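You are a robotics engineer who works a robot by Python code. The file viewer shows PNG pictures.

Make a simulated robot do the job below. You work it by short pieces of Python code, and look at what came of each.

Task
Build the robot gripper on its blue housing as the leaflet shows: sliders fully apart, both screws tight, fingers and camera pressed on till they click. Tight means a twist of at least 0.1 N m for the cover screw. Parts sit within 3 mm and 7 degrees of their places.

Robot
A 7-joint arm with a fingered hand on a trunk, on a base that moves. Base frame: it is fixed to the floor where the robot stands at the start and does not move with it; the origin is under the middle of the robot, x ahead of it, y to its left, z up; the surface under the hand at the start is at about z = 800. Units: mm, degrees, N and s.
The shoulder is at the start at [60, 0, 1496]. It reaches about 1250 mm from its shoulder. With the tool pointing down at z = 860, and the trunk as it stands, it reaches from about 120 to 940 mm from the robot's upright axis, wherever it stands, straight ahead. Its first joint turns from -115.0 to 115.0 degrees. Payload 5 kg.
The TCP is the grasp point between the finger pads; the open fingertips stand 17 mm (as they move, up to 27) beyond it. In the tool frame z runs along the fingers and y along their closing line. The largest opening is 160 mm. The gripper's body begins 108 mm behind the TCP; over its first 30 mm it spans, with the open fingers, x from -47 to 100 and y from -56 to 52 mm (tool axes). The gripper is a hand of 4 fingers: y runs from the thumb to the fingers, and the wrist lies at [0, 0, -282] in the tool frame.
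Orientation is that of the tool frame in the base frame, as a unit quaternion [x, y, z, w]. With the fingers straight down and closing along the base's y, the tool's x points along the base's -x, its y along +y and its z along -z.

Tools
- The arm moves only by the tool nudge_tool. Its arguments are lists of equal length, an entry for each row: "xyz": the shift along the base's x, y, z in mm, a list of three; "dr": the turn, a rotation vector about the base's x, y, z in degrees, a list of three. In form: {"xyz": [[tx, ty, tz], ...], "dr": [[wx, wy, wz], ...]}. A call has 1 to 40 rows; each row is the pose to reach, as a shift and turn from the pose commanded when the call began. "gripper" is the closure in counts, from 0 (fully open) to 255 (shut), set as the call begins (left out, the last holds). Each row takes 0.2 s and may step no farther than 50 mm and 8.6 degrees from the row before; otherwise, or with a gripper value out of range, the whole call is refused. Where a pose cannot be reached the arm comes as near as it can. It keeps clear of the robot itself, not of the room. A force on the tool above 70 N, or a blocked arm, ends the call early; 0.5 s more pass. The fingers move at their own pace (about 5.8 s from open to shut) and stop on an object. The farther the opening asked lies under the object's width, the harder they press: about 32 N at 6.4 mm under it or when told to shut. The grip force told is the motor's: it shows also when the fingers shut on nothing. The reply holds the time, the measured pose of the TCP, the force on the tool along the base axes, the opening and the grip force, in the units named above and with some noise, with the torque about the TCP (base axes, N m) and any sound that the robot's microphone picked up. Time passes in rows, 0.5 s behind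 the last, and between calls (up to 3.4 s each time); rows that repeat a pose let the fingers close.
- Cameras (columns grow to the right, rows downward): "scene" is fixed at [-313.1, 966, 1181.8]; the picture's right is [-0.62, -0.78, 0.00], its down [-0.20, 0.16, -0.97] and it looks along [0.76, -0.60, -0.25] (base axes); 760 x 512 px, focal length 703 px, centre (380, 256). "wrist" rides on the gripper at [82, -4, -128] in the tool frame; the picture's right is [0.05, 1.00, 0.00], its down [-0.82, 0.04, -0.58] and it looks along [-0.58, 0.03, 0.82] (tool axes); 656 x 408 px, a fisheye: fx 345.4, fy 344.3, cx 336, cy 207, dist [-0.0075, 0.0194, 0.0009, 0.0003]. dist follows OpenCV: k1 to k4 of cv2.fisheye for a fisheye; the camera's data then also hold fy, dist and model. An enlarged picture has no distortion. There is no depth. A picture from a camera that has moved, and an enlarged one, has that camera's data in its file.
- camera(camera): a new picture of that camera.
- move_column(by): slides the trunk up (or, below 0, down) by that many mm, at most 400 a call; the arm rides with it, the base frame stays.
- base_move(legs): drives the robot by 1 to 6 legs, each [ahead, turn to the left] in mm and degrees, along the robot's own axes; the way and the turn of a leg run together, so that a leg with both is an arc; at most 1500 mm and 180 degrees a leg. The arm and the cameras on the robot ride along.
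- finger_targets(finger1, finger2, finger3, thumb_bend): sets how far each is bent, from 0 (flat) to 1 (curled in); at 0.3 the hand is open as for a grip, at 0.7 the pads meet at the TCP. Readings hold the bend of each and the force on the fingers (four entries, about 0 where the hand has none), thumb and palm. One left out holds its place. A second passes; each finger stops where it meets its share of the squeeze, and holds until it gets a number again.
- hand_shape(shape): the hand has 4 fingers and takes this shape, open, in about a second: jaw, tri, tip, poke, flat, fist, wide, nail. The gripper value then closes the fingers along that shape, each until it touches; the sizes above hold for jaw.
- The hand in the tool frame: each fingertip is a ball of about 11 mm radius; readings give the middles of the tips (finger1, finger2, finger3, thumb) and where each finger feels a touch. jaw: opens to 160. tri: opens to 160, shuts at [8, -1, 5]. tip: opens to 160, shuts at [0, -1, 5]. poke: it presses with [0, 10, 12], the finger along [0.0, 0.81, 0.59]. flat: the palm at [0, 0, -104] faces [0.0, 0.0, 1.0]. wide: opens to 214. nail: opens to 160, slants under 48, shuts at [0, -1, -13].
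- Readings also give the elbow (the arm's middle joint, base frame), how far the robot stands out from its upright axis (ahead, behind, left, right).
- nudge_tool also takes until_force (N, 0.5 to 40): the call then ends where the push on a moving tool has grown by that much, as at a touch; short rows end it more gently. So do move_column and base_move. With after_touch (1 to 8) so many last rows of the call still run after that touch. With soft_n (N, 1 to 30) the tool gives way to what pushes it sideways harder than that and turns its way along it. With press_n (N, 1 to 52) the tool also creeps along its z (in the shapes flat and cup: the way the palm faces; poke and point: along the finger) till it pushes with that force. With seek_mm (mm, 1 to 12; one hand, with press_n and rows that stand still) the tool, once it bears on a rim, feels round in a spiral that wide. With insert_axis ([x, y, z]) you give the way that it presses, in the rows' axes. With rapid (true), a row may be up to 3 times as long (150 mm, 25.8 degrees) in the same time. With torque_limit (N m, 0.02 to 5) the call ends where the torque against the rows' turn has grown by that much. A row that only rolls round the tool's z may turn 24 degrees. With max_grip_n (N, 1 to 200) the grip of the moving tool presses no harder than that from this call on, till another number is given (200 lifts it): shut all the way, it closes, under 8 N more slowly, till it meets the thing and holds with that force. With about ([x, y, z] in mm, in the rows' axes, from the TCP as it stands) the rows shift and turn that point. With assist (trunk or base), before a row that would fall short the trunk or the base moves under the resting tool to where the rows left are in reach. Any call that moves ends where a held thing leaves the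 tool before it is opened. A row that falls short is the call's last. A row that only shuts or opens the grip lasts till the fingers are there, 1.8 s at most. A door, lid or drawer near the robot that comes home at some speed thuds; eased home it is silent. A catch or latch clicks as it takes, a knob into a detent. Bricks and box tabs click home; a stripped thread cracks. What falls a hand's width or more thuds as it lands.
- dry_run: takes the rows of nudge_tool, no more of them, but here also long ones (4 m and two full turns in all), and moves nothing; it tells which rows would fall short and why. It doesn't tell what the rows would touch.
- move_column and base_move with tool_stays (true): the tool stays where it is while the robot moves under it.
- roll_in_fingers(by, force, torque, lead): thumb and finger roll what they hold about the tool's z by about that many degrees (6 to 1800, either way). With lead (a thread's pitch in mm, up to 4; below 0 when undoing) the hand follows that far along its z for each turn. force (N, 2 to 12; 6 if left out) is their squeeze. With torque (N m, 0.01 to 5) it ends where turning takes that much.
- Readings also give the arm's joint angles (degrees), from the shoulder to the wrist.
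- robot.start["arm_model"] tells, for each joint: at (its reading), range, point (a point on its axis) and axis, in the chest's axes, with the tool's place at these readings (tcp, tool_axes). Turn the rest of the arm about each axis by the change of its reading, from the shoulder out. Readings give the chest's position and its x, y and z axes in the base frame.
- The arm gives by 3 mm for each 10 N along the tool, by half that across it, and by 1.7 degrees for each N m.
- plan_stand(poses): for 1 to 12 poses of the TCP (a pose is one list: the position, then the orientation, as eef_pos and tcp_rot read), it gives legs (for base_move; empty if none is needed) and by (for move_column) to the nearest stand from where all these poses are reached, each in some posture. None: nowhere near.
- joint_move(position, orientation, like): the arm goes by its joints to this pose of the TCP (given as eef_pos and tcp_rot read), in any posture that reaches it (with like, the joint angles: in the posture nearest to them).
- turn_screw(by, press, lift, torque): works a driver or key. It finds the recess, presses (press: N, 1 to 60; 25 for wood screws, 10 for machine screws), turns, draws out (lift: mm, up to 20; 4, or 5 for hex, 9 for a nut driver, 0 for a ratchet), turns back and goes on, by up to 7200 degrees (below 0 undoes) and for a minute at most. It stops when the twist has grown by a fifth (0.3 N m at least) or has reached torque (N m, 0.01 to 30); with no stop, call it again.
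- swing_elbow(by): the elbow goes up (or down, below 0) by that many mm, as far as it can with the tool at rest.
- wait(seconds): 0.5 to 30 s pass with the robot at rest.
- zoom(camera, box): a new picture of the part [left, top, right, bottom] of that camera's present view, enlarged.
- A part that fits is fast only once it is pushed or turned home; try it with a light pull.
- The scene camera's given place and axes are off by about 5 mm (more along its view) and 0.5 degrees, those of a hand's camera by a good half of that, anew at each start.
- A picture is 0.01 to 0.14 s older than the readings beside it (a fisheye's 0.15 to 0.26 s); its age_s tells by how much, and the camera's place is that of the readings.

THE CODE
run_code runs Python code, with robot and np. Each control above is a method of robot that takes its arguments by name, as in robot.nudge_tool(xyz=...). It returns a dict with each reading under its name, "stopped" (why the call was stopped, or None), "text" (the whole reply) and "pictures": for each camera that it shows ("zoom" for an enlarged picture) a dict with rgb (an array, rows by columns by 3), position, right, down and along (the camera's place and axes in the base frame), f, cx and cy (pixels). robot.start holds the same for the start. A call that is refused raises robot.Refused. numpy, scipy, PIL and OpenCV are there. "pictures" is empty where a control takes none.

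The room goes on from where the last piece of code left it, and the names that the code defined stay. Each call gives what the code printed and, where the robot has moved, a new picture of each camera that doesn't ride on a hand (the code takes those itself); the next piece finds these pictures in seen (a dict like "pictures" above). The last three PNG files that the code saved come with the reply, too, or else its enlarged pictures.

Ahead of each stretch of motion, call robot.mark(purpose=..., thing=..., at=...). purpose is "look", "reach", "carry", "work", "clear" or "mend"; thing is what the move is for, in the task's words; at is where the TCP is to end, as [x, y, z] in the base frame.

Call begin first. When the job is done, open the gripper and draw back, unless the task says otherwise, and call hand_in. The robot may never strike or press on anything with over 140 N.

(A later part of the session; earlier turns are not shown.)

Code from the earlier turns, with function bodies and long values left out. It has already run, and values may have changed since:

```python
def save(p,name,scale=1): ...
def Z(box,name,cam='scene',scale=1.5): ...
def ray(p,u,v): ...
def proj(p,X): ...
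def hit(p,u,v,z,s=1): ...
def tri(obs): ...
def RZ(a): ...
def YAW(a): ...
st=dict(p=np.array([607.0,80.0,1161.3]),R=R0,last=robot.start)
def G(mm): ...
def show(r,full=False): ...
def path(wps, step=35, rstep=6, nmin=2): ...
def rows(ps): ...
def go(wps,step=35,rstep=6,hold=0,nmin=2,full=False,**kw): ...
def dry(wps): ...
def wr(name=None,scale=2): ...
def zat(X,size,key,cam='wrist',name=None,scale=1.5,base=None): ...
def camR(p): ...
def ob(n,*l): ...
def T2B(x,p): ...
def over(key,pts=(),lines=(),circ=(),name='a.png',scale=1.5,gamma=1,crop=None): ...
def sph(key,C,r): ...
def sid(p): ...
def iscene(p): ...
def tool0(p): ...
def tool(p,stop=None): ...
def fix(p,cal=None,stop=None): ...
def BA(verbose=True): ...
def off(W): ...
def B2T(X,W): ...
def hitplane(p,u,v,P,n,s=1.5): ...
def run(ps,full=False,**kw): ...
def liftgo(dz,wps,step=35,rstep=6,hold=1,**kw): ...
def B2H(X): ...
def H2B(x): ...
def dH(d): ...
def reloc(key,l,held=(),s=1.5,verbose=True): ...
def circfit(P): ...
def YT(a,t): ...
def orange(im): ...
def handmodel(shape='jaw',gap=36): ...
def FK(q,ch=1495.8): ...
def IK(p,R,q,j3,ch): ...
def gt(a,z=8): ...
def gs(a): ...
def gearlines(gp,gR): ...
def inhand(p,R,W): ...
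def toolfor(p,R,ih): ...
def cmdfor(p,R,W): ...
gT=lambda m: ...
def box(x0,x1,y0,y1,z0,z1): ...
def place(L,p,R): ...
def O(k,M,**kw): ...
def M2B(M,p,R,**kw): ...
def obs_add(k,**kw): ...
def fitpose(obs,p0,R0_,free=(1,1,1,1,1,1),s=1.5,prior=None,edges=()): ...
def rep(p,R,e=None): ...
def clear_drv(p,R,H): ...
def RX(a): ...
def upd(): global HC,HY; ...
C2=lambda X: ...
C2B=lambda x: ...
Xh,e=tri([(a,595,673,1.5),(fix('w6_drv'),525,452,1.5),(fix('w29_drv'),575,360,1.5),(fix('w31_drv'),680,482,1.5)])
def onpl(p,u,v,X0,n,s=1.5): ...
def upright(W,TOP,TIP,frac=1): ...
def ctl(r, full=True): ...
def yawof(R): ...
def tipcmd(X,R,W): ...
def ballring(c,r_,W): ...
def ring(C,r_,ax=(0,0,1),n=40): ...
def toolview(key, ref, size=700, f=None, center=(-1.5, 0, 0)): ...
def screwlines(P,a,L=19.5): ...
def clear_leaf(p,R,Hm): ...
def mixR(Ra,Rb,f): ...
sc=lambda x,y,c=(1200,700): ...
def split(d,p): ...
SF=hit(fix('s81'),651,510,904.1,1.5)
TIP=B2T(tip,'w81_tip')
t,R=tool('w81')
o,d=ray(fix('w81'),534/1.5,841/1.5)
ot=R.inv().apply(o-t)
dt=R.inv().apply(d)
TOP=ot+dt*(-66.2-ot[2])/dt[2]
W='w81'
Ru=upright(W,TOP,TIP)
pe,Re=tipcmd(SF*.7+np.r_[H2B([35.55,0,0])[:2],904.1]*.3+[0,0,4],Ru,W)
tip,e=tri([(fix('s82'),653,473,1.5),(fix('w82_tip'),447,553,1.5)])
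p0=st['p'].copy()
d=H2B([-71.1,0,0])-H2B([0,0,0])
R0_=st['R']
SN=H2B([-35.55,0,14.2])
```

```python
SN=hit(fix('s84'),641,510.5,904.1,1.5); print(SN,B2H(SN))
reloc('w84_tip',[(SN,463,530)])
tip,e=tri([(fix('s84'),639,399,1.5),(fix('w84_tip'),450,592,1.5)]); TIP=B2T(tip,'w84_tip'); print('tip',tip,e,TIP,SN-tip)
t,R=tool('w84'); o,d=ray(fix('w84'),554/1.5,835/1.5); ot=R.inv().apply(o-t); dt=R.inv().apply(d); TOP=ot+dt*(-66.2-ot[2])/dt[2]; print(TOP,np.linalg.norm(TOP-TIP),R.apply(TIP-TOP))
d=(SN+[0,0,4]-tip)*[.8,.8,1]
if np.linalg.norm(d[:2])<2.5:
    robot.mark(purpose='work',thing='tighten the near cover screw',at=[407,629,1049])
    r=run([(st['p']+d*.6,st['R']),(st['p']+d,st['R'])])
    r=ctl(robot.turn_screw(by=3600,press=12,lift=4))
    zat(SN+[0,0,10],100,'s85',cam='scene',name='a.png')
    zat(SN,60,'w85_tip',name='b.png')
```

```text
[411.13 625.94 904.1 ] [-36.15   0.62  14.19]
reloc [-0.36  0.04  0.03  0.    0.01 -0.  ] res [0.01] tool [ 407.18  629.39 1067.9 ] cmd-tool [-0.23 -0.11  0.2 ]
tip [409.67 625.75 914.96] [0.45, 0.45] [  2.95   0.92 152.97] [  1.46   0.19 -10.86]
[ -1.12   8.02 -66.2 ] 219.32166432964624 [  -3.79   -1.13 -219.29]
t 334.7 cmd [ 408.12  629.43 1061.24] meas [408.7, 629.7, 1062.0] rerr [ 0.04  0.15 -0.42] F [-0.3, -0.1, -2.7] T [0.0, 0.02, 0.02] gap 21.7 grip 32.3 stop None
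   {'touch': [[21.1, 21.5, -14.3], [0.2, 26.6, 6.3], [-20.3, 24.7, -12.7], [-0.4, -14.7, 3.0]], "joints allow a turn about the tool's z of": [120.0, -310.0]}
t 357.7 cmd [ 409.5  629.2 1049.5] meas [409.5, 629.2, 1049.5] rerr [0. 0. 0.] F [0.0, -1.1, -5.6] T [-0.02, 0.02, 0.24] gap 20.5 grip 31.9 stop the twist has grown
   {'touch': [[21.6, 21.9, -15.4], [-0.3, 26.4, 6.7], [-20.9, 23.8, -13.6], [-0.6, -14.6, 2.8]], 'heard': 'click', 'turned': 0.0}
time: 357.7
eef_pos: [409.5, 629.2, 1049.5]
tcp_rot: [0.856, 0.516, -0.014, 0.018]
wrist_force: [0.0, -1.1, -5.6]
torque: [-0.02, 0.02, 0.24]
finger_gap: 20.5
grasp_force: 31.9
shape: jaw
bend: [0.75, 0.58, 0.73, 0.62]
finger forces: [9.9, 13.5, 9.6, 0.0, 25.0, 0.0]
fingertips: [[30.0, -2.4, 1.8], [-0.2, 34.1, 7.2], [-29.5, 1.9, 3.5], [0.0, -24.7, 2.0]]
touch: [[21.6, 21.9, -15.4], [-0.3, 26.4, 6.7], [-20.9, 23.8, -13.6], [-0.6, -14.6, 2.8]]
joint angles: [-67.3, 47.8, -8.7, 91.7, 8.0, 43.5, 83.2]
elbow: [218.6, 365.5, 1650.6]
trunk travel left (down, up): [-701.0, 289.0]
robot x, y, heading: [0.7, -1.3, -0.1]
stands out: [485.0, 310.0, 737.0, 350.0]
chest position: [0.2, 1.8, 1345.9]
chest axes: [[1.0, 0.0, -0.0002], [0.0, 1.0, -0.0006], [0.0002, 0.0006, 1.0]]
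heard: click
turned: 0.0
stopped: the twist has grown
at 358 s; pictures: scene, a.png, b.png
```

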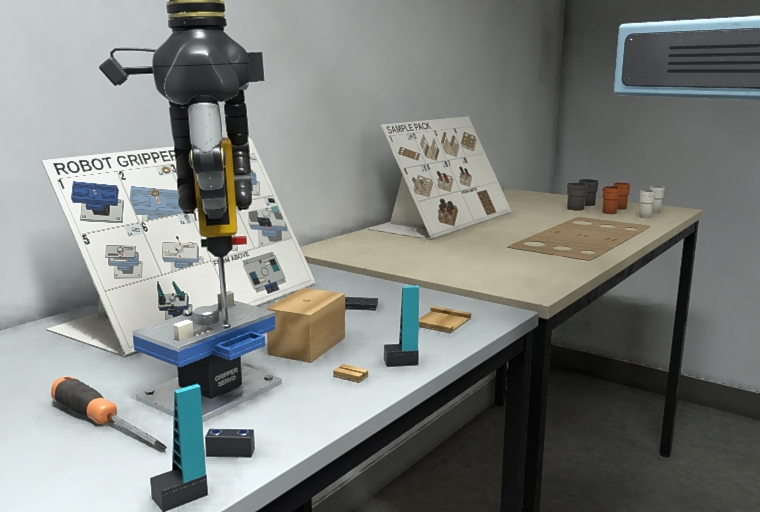

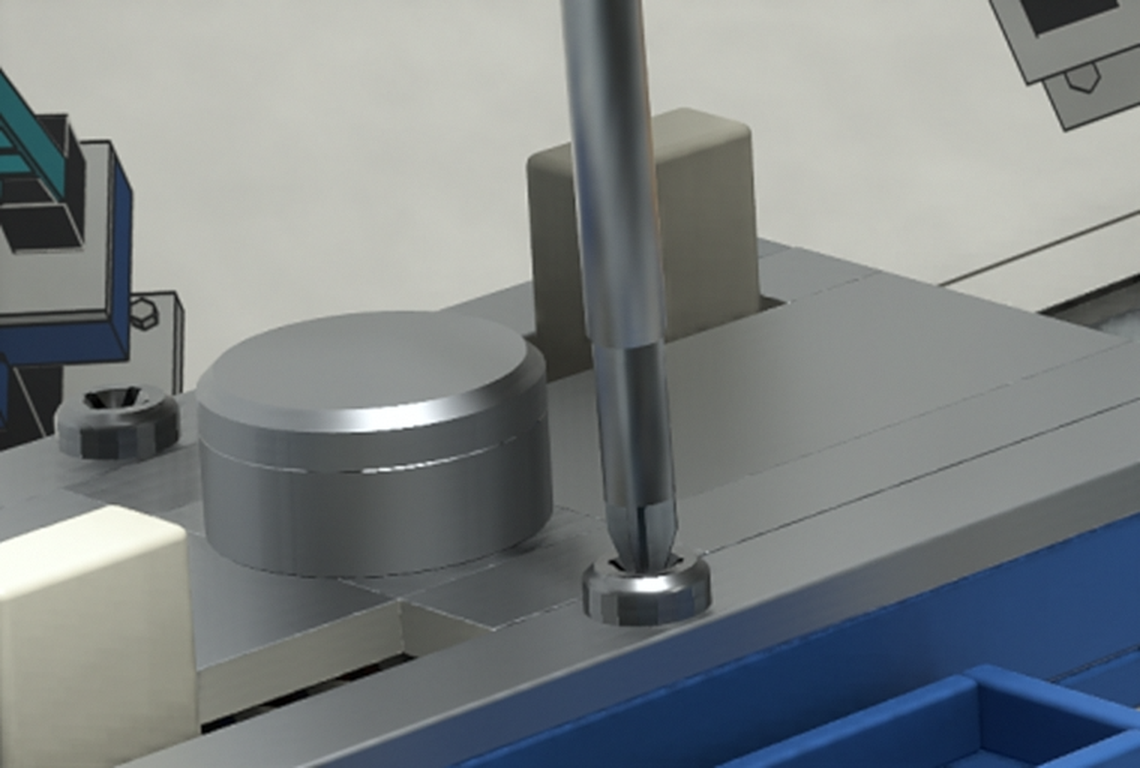

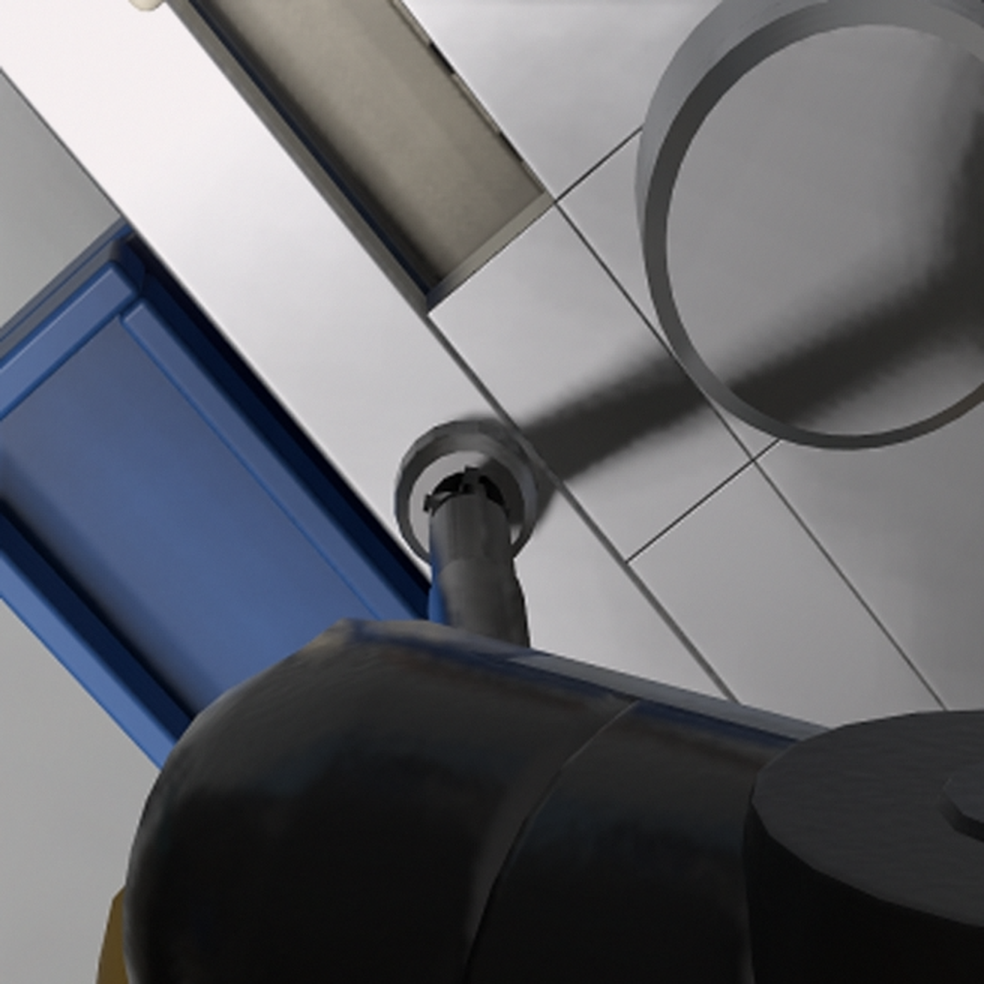

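```python
W='w85_tip'; Ru=upright(W,TOP,TIP); Rv=RZ(-151.5-yawof(Ru))*Ru
pe,Re=tipcmd(Xh+[0,0,7],Rv,W); p0=st['p'].copy(); R0_=st['R']
robot.mark(purpose='carry',thing='electric screwdriver back into its block',at=[float(pe[0]),float(pe[1]),962])
r=liftgo([2,7,16,28],[(p0*.85+pe*.15+[0,0,42],mixR(R0_,Re,.15)),(p0*.35+pe*.65+[0,0,48],mixR(R0_,Re,.7)),(pe+[0,0,18],Re),(pe,Re)],step=28,hold=3)
zat(Xh+[0,0,10],105,'s86',cam='scene',name='a.png')
zat(Xh,110,'w86',name='b.png')
zat([446,635,894],150,'s86_cover',cam='scene',name='c.png')
```

```text
t 361.2 cmd [ 496.25  461.93 1030.78] meas [497.3, 463.3, 1032.5] rerr [ 0.16 -0.19 -0.36] F [-0.2, 0.4, -3.4] T [-0.01, 0.01, -0.04] gap 20.0 grip 32.1 stop None
   {'mean force': [0.04, -0.18, -3.47], 'touch': [[20.8, 21.9, -16.0], [-0.8, 27.5, 7.0], [-21.4, 23.5, -13.6], [0.6, -14.6, 2.4]], "joints allow a turn about the tool's z of": [110.0, -330.0]}
at 361 s; pictures: scene, a.png, b.png, c.png
```

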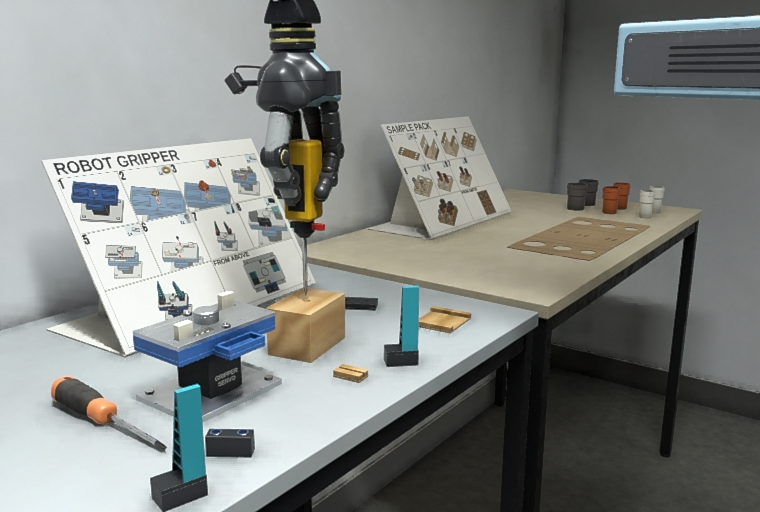

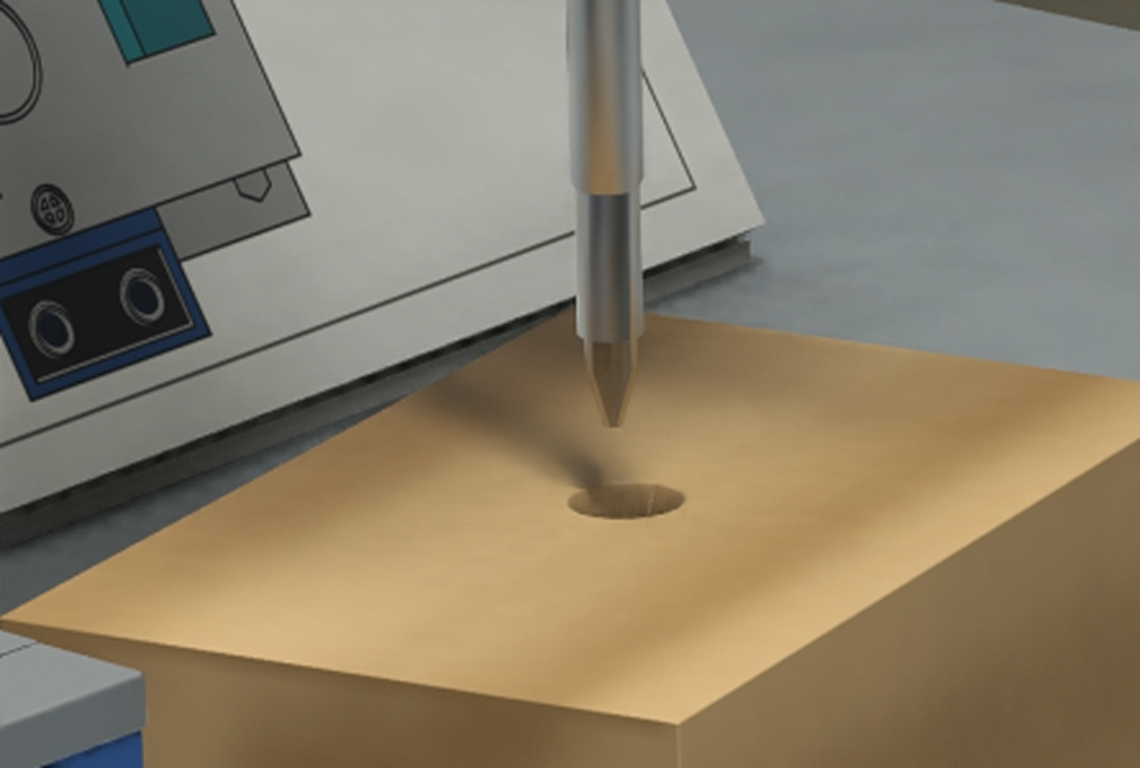

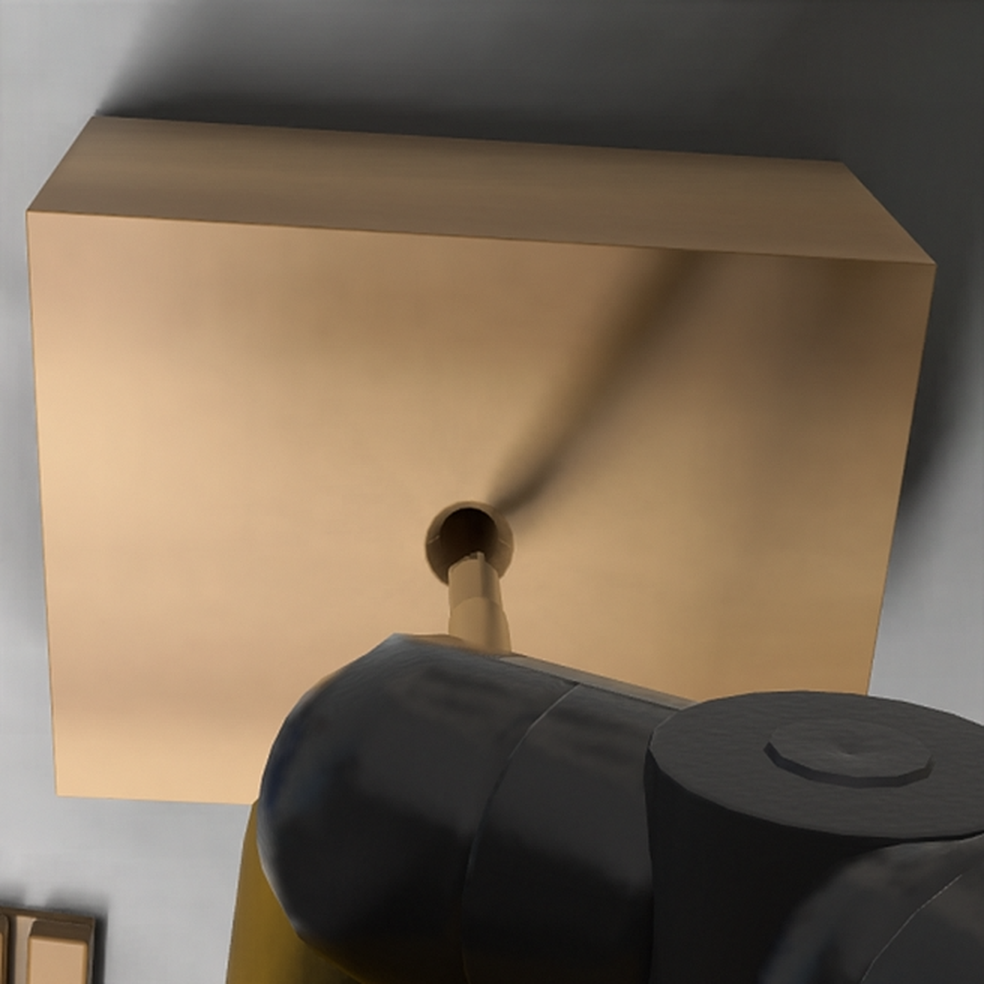

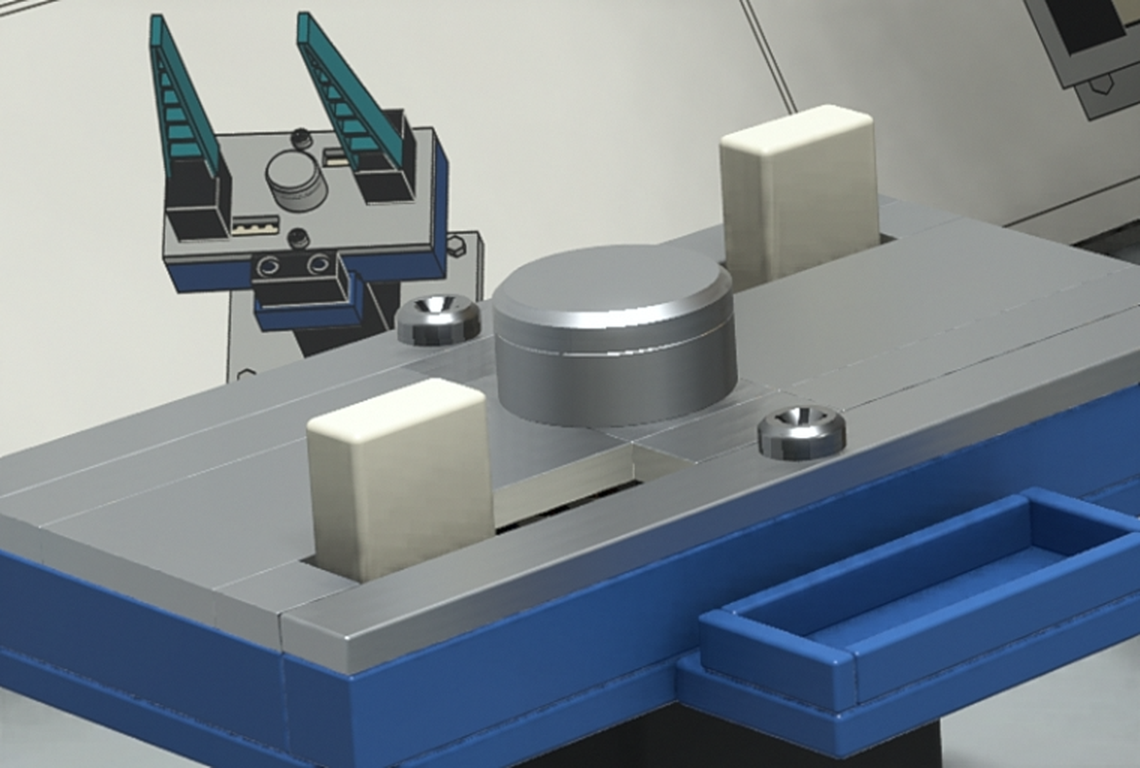

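```python
Xh2=hit(fix('s86'),626.5,501,870.73,1.5); print(Xh2)
reloc('w86',[(Xh2,469,544)])
tip,e=tri([(fix('s86'),613,427,1.5),(fix('w86'),474,559,1.5)]); print('tip',tip,e,Xh2-tip)
d=(Xh2-tip)*[1,1,0]; p0=st['p'].copy()
ps=[(p0+d*.7-[0,0,2],st['R']),(p0+d-[0,0,6],st['R'])]+[(p0+d-[0,0,z],st['R']) for z in list(np.arange(11,67,5))+[68,69.5,71]]
r=run(ps,until_force=3.5)
zat([499,457,945],290,'s87',cam='scene',name='a.png')
zat([258,738,850],190,'s87_fA',cam='scene',name='b.png')
zat([370,388,850],190,'s87_fB',cam='scene',name='c.png')
```

```text
[500.4  456.95 870.73]
reloc [ 1.26 -1.28 -0.08 -0.04 -0.04  0.  ] res [0.04] tool [ 497.9   462.19 1032.63] cmd-tool [-1.64 -0.27 -1.85]
tip [501.12 457.24 878.  ] [0.46, 0.46] [-0.73 -0.29 -7.27]
t 365.1 cmd [495.53 461.64 959.78] meas [494.4, 461.7, 960.1] rerr [ 0.07 -0.33 -0.35] F [-0.5, 0.4, -3.1] T [0.04, -0.05, 0.0] gap 19.7 grip 31.9 stop None
   {'touch': [[20.3, 21.2, -14.7], [0.1, 26.8, 7.6], [-20.4, 24.3, -13.8], [0.4, -15.3, 3.2]], "joints allow a turn about the tool's z of": [110.0, -330.0]}
at 365 s; pictures: scene, a.png, b.png, c.png
```

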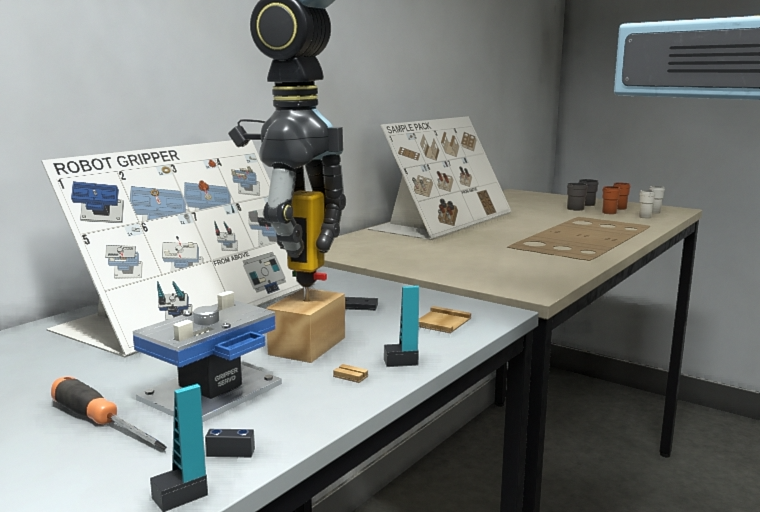

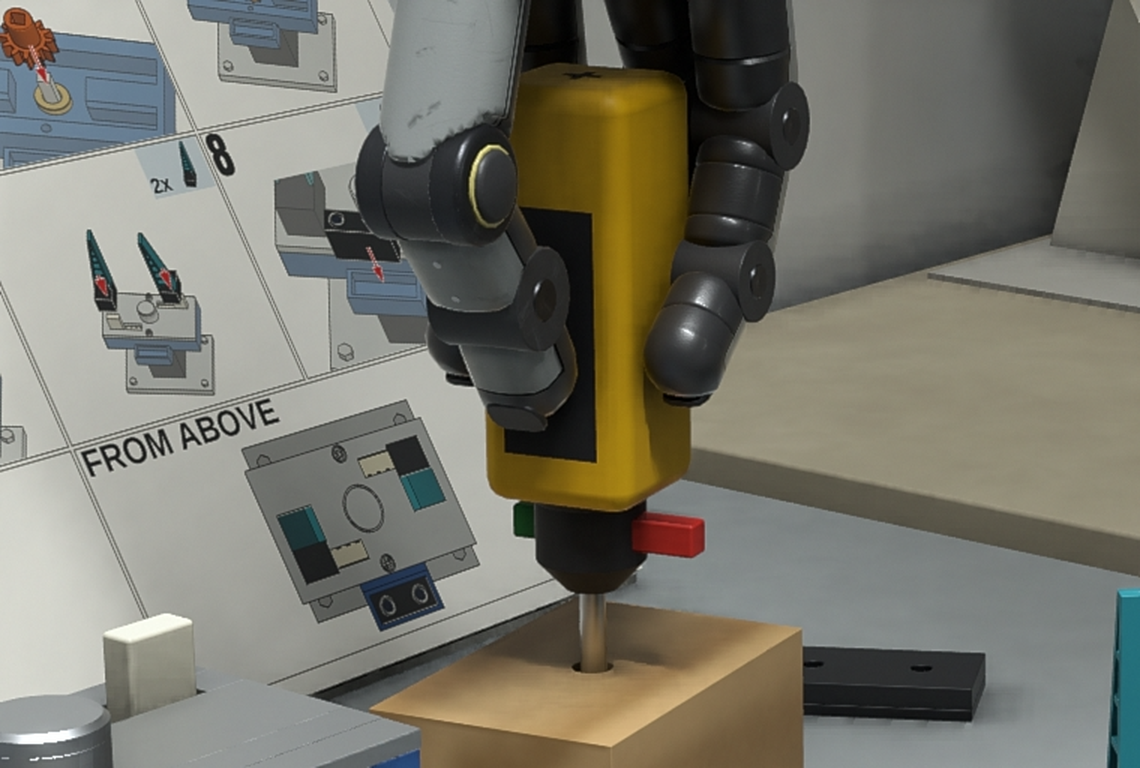

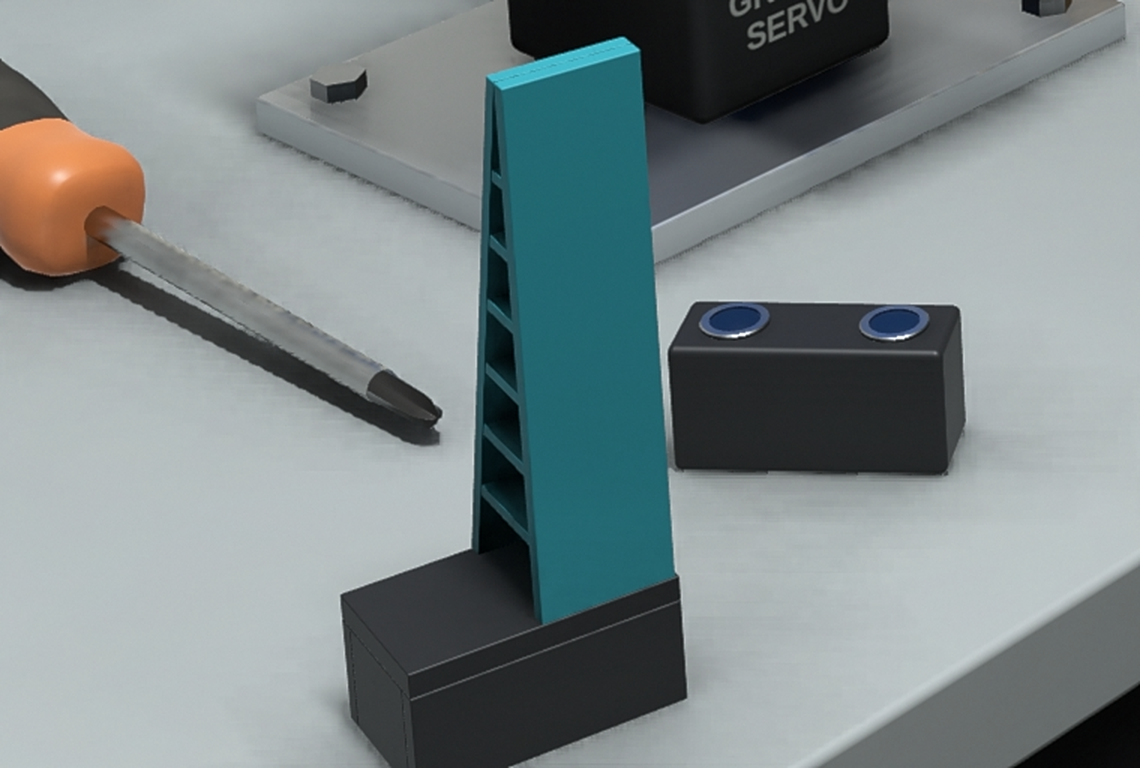

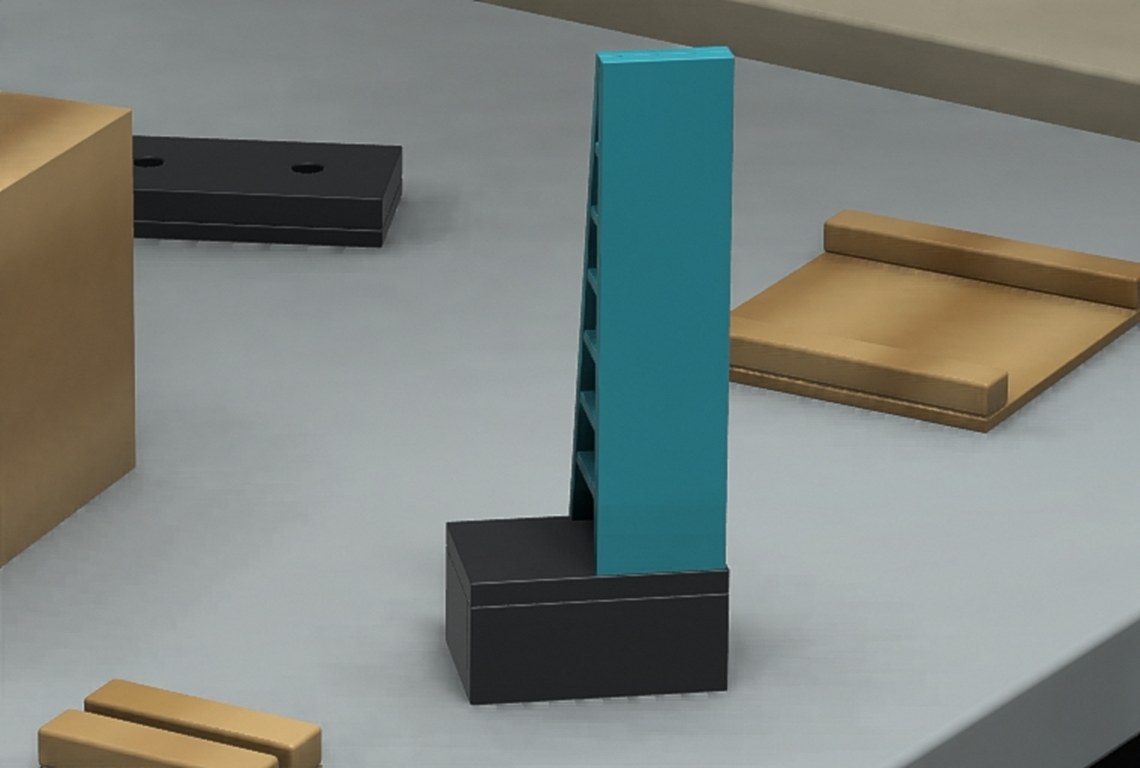

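```python
zat([258,738,845],230,'s87_fA',cam='scene',name='a.png')
over('w22_fingA',name='b.png',gamma=.7); over('w22_fingB',name='c.png',gamma=.7)
```

```text
at 365 s; pictures: a.png, b.png, c.png
```

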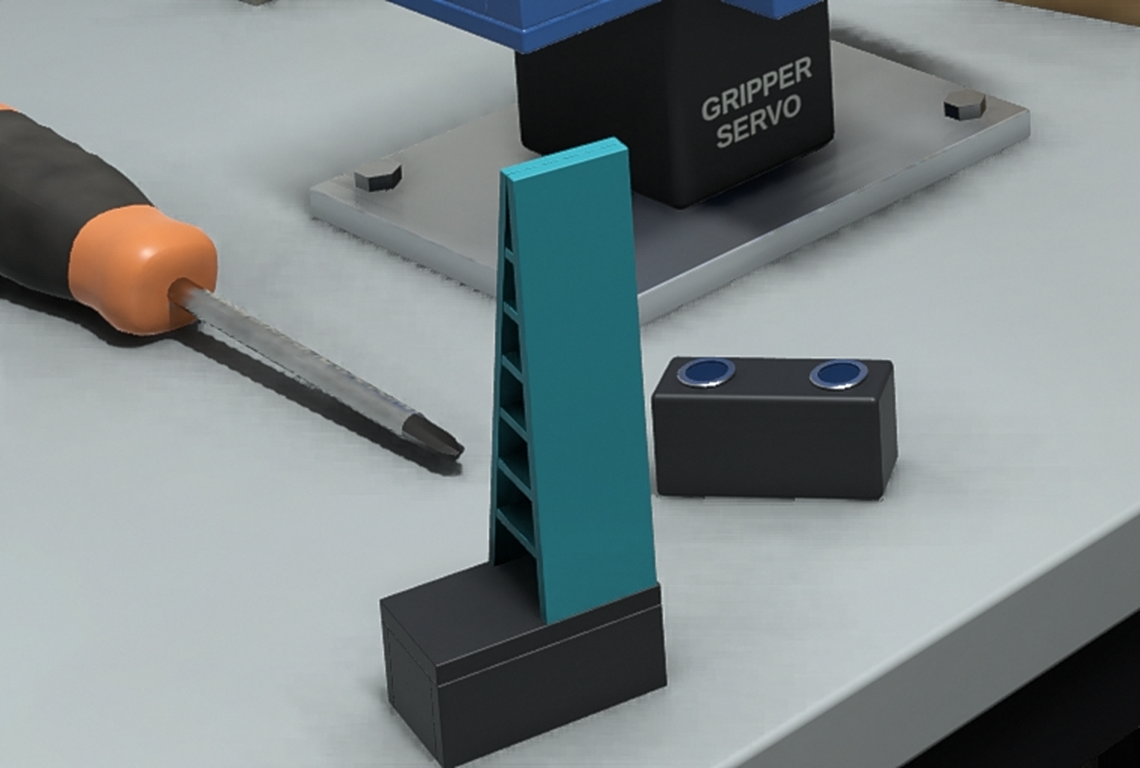

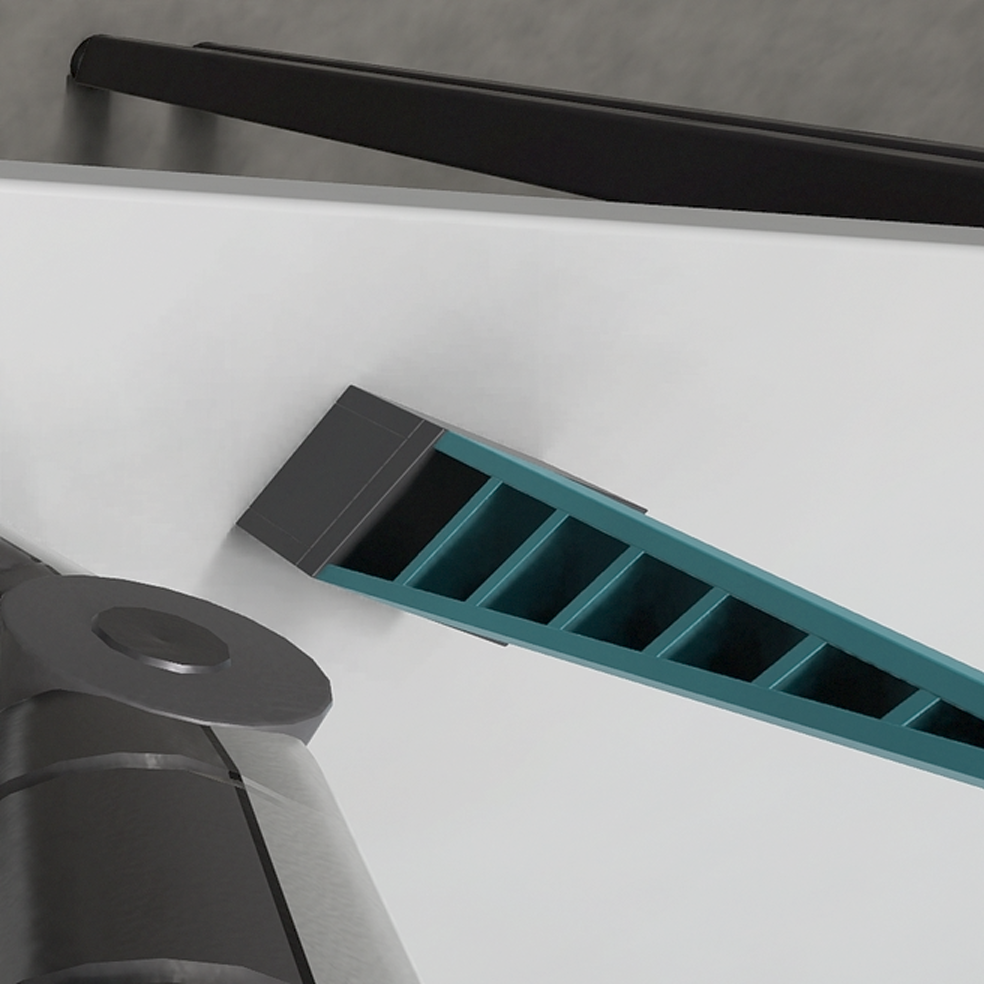

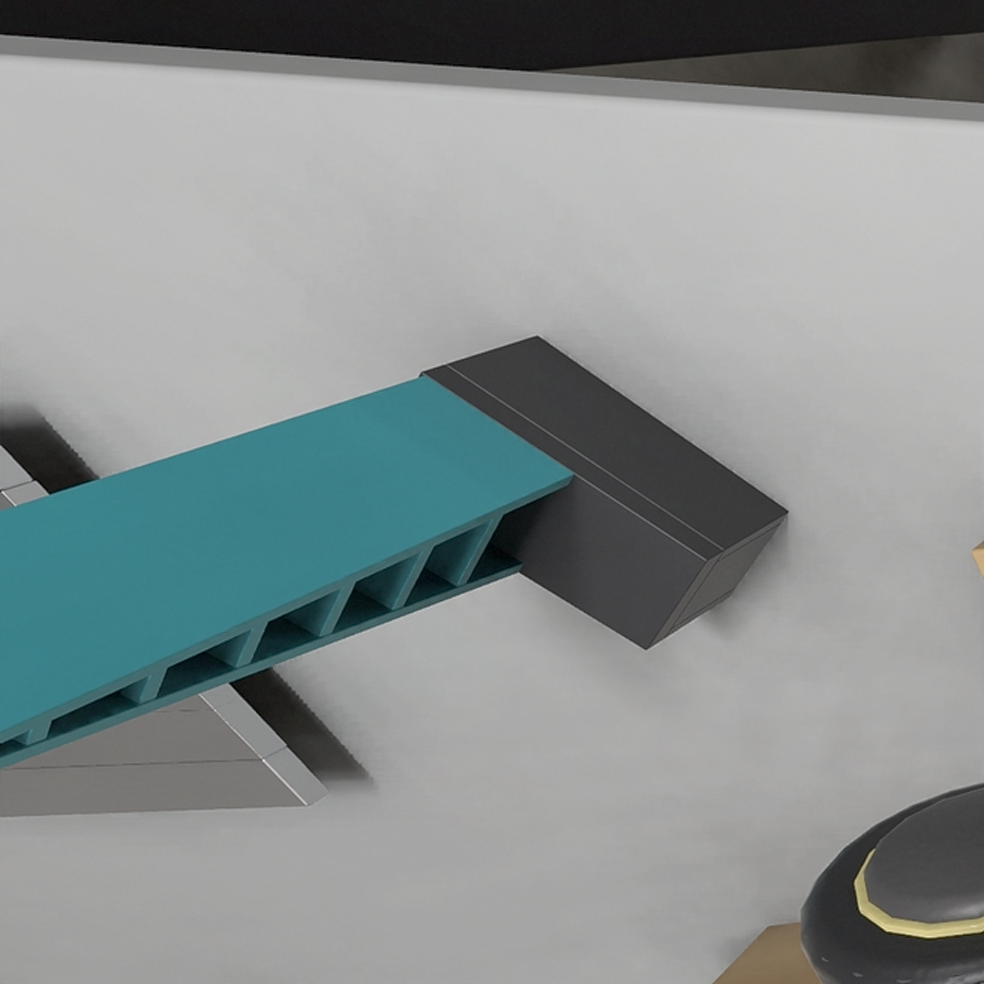

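```python
over('w1_fingB',name='a.png',gamma=.7); over('w2_fingB',name='b.png',gamma=.7)
p=robot.zoom(camera='scene',box=[200,210,290,300])['pictures']['zoom']; save(p,'c.png',2)
```

```text
at 365 s; pictures: a.png, b.png, c.png
```

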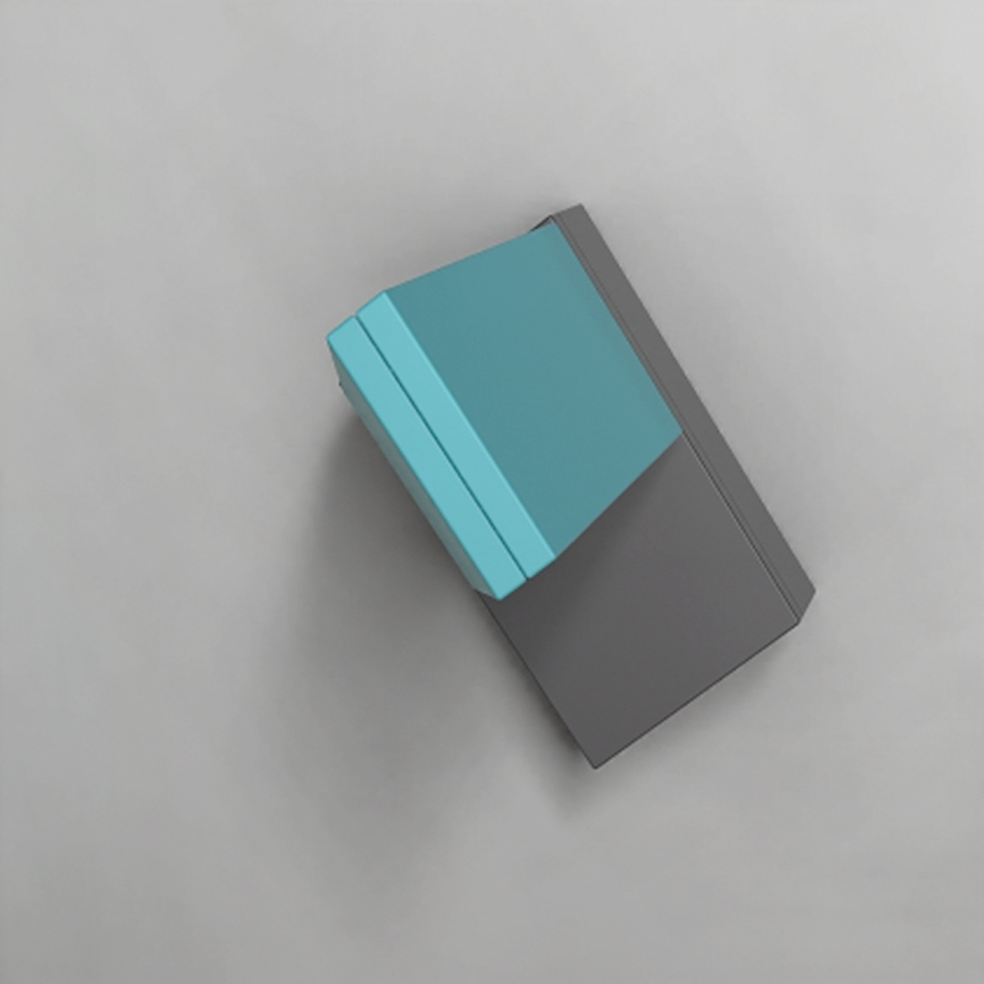

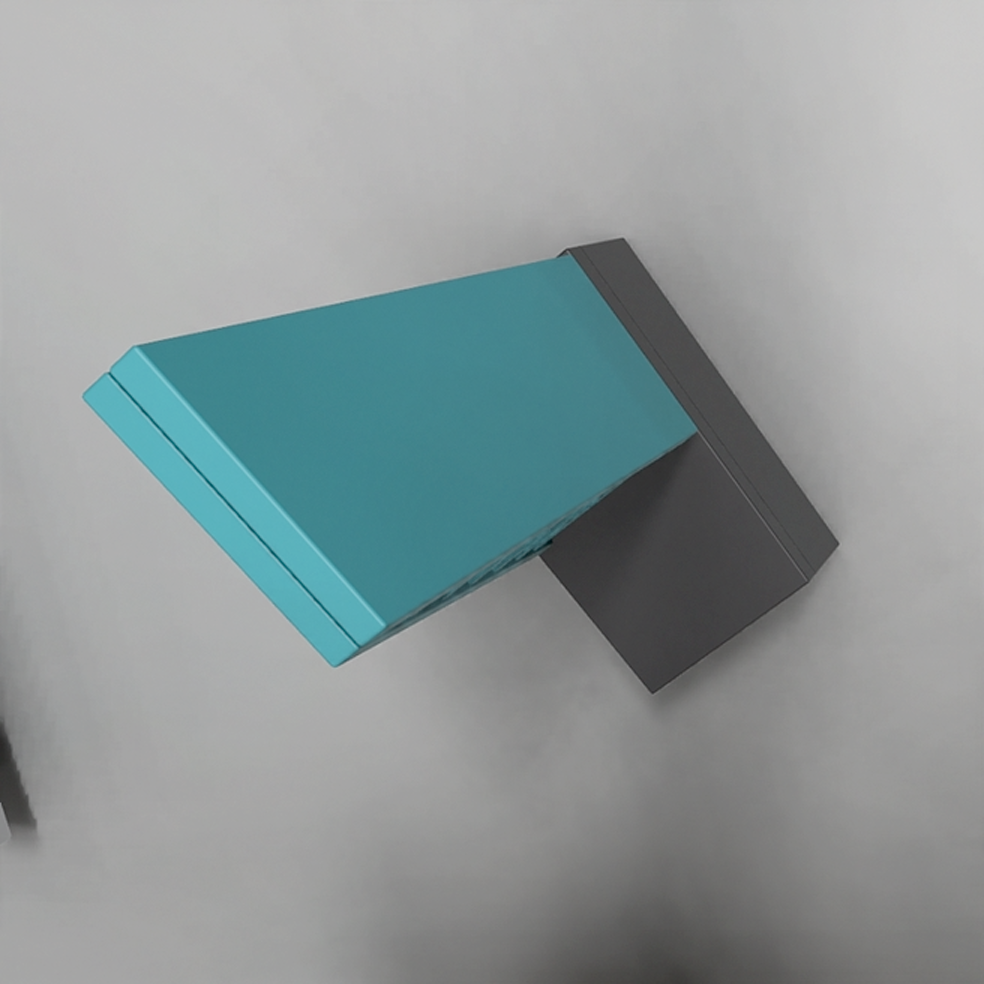

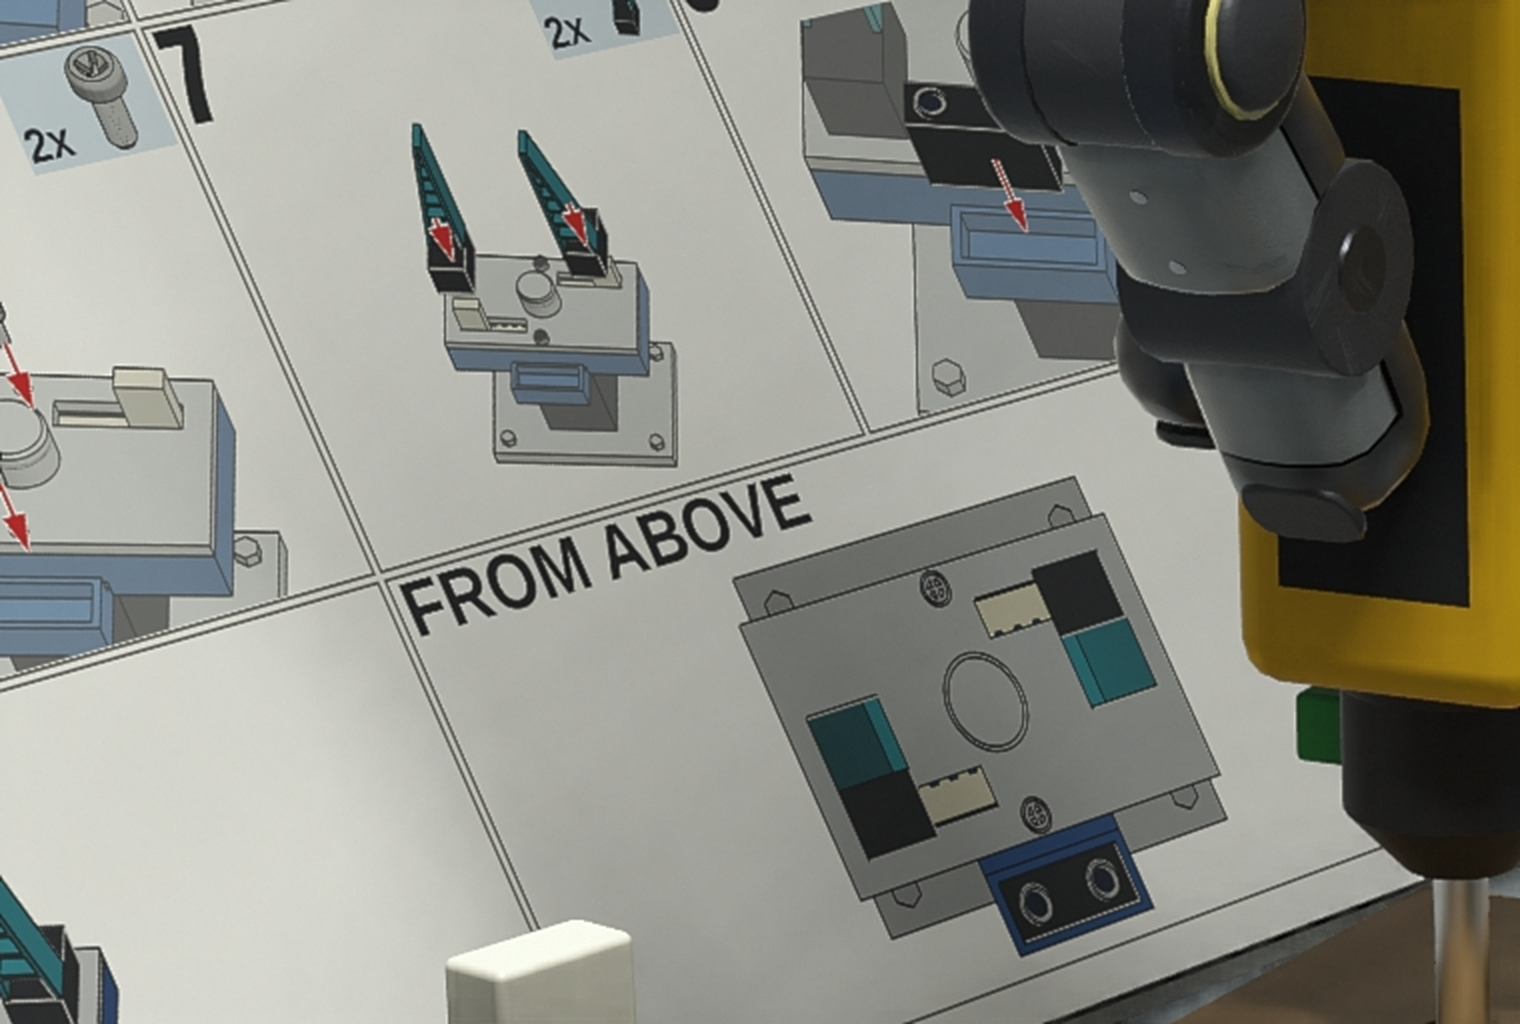

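```python
ob={'t_sf':[(471,583),(708,559),(797,624),(805,581)],'t_ss':[(446.5,523),(647,650),(596,770),(653,694)],'t_bf':[(729,569),(423,372),(552,215),(567,249)],
'b_sf':[(471,705),(789,513),(816,591),(840,544)],'b_bf':[(727,690),(538,335),(582,204),(624,237)],'k_sf':[(603,63),None,(555,557),(385,627)],'k_bf':[(734,57),None,(386,292),(136,346)],'k_ss':[(596,53),None,(498,601),(335,667)],'r_sf':[(597,574),(573,477),(682,433),(697,430)],'seam':[(471,607),(724,551),None,None]}
ks=['s87_fB','w22_fingB','w1_fingB','w2_fingB']; FB={}
for n_,l in ob.items():
    FB[n_],e=tri([(fix(k),*uv,1.5) for k,uv in zip(ks,l) if uv]); print(n_,FB[n_],e)
d=FB['t_bf']-FB['t_sf']+FB['b_bf']-FB['b_sf']; yB=np.degrees(np.arctan2(d[1],d[0])); print(yB)
for n_,X in FB.items(): print(n_,RZ(-yB).apply(X-FB['b_sf']))
FA={}
for n_,u1,u2 in [('t_sf',(437,666),(647,510)),('t_ss',(380,600),(504,646)),('t_bf',(660,584),(442,429)),('b_bf',(667,685),(352,385))]:
    FA[n_],e=tri([(fix('s87_fA'),*u1,1.5),(fix('w22_fingA'),*u2,1.5)]); print(n_,FA[n_],e)
d=FA['t_bf']-FA['t_sf']; yA=np.degrees(np.arctan2(d[1],d[0])); print(yA,np.linalg.norm(d),np.linalg.norm(FA['t_ss']-FA['t_sf']))
for uv in [(352,385),(337,402),(248,508),(235,523)]: print(RZ(-yA).apply(hit(fix('w22_fingA'),*uv,FA['b_bf'][2],1.5)-FA['b_bf']))
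```

```text
t_sf [370.4  413.97 822.53] [0.19, 0.3, 0.15, 0.33]
t_ss [394.24 400.39 822.64] [0.21, 0.25, 0.12, 0.12]
t_bf [348.16 376.37 822.92] [0.06, 0.25, 0.2, 0.2]
b_sf [370.14 414.28 801.1 ] [0.2, 0.41, 0.12, 0.13]
b_bf [348.09 376.36 801.12] [0.05, 0.14, 0.11, 0.18]
k_sf [359.63 395.67 912.6 ] [0.21, 0.14, 0.21]
k_bf [348.56 376.91 912.73] [0.17, 0.18, 0.16]
k_ss [364.76 392.78 912.46] [0.14, 0.1, 0.05]
r_sf [359.61 395.8  823.39] [0.22, 0.47, 0.15, 0.21]
seam [370.66 413.94 818.3 ] [0.17, 0.17]
-120.38897353193202
t_sf [ 0.13  0.38 21.43]
t_ss [-0.22 27.82 21.54]
t_bf [43.81  0.22 21.82]
b_sf [0. 0. 0.]
b_bf [43.86  0.16  0.02]
k_sf [ 21.36   0.34 111.5 ]
k_bf [ 43.14   0.29 111.63]
k_ss [ 21.26   6.23 111.37]
r_sf [21.26  0.27 22.29]
seam [ 0.03  0.62 17.21]
t_sf [240.98 777.92 823.  ] [0.04, 0.04]
t_ss [268.85 777.92 822.8 ] [0.04, 0.04]
t_bf [241.18 734.3  822.9 ] [0.01, 0.01]
b_bf [240.89 734.42 801.44] [0.04, 0.04]
-89.74182693922978 43.621306696000325 27.87328438142586
[-0.04  0.03  0.  ]
[0.13 3.27 0.  ]
[ 0.48 24.58  0.  ]
[ 0.6  27.82  0.  ]
at 365 s; pictures: none, as the robot has not moved
```

```python
FM={'b_sf':(0,0,0),'b_ss':(0,27.8,0),'b_bf':(43.8,0,0),'b_bs':(43.8,27.8,0),'t_sf':(0,0,21.7),'t_ss':(0,27.8,21.7),'t_bf':(43.8,0,21.7),'t_bs':(43.8,27.8,21.7),'k_sf':(21.3,0.1,111.5),'k_bf':(43.2,0.1,111.5),'k_ss':(21.3,6.1,111.4),'k_bs':(43.2,6.1,111.4),'r_sf':(21.3,0,21.9),'m_sf':(0,0,17.3),'m_ss':(0,27.8,17.3)}
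SOCK=np.array([8.6,13.9,0]); FM={k:np.array(v)-SOCK for k,v in FM.items()}
FL=box(-8.6,35.2,-13.9,13.9,0,21.7)+[[FM['r_sf'],FM['k_sf'],FM['k_bf'],FM['k_bs'],FM['k_ss'],FM['k_sf']]]
obsB=[(k,FM[n_],*uv) for n_,l in ob.items() if n_ in FM for k,uv in zip(ks,l) if uv]
pB_,RB_,e=fitpose(obsB,[378,400,801],RZ(-120.4),free=(1,1,1,0,0,1)); print(pB_,RB_.as_euler('ZYX',degrees=True),e.max())
pA_,RA_,e=fitpose(O('s87_fA',FM,t_sf=(437,666),t_ss=(380,600),t_bf=(660,584),b_bf=(667,685),b_ss=(389,701),k_sf=(513,180),k_bf=(628,148),k_ss=(501,170))+O('w22_fingA',FM,b_bf=(352,385),b_bs=(235,523),t_bf=(442,429),t_bs=(313,577),t_sf=(647,510),t_ss=(504,646)),[255,769,801],RZ(-90),free=(1,1,1,0,0,1)); print(pA_,RA_.as_euler('ZYX',degrees=True),e.max())
DRV=np.array([499.5,458.]); RBg=YAW(RB_.as_euler('ZYX',degrees=True)[0])
p0=st['p'].copy(); R0_=st['R']; pe=np.r_[pB_[:2],846]+[-1.2,-0.3,0]
wps=[(p0+[0,0,108],R0_),([455,440,1078],mixR(R0_,RBg,.5)),([392,405,1035],RBg),(pe+[0,0,110],RBg),(pe,RBg)]
print([float(min(clear_drv(p,R,handmodel(gap=52)))) for p,R in path(wps,32,7)]); dry(wps)
```

```text
[377.9  399.82 801.12] [-120.08    0.      0.  ] 0.742834604032677
[254.89 769.43 801.28] [-89.99   0.     0.  ] 0.32274868972819204
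[-3.9, -3.9, -2.2, 23.0, 26.2, 30.1, 19.4, 18.1, 31.8, 32.1, 36.0, 38.9, 35.3, 31.9, 30.8, 29.7]
every row is in reach
fingertips at the last pose, as now bent (base frame): [[389.0, 427.0, 845.0], [406.0, 382.0, 840.0], [363.0, 373.0, 843.0], [355.0, 412.0, 844.0]]
at 365 s; pictures: scene
```

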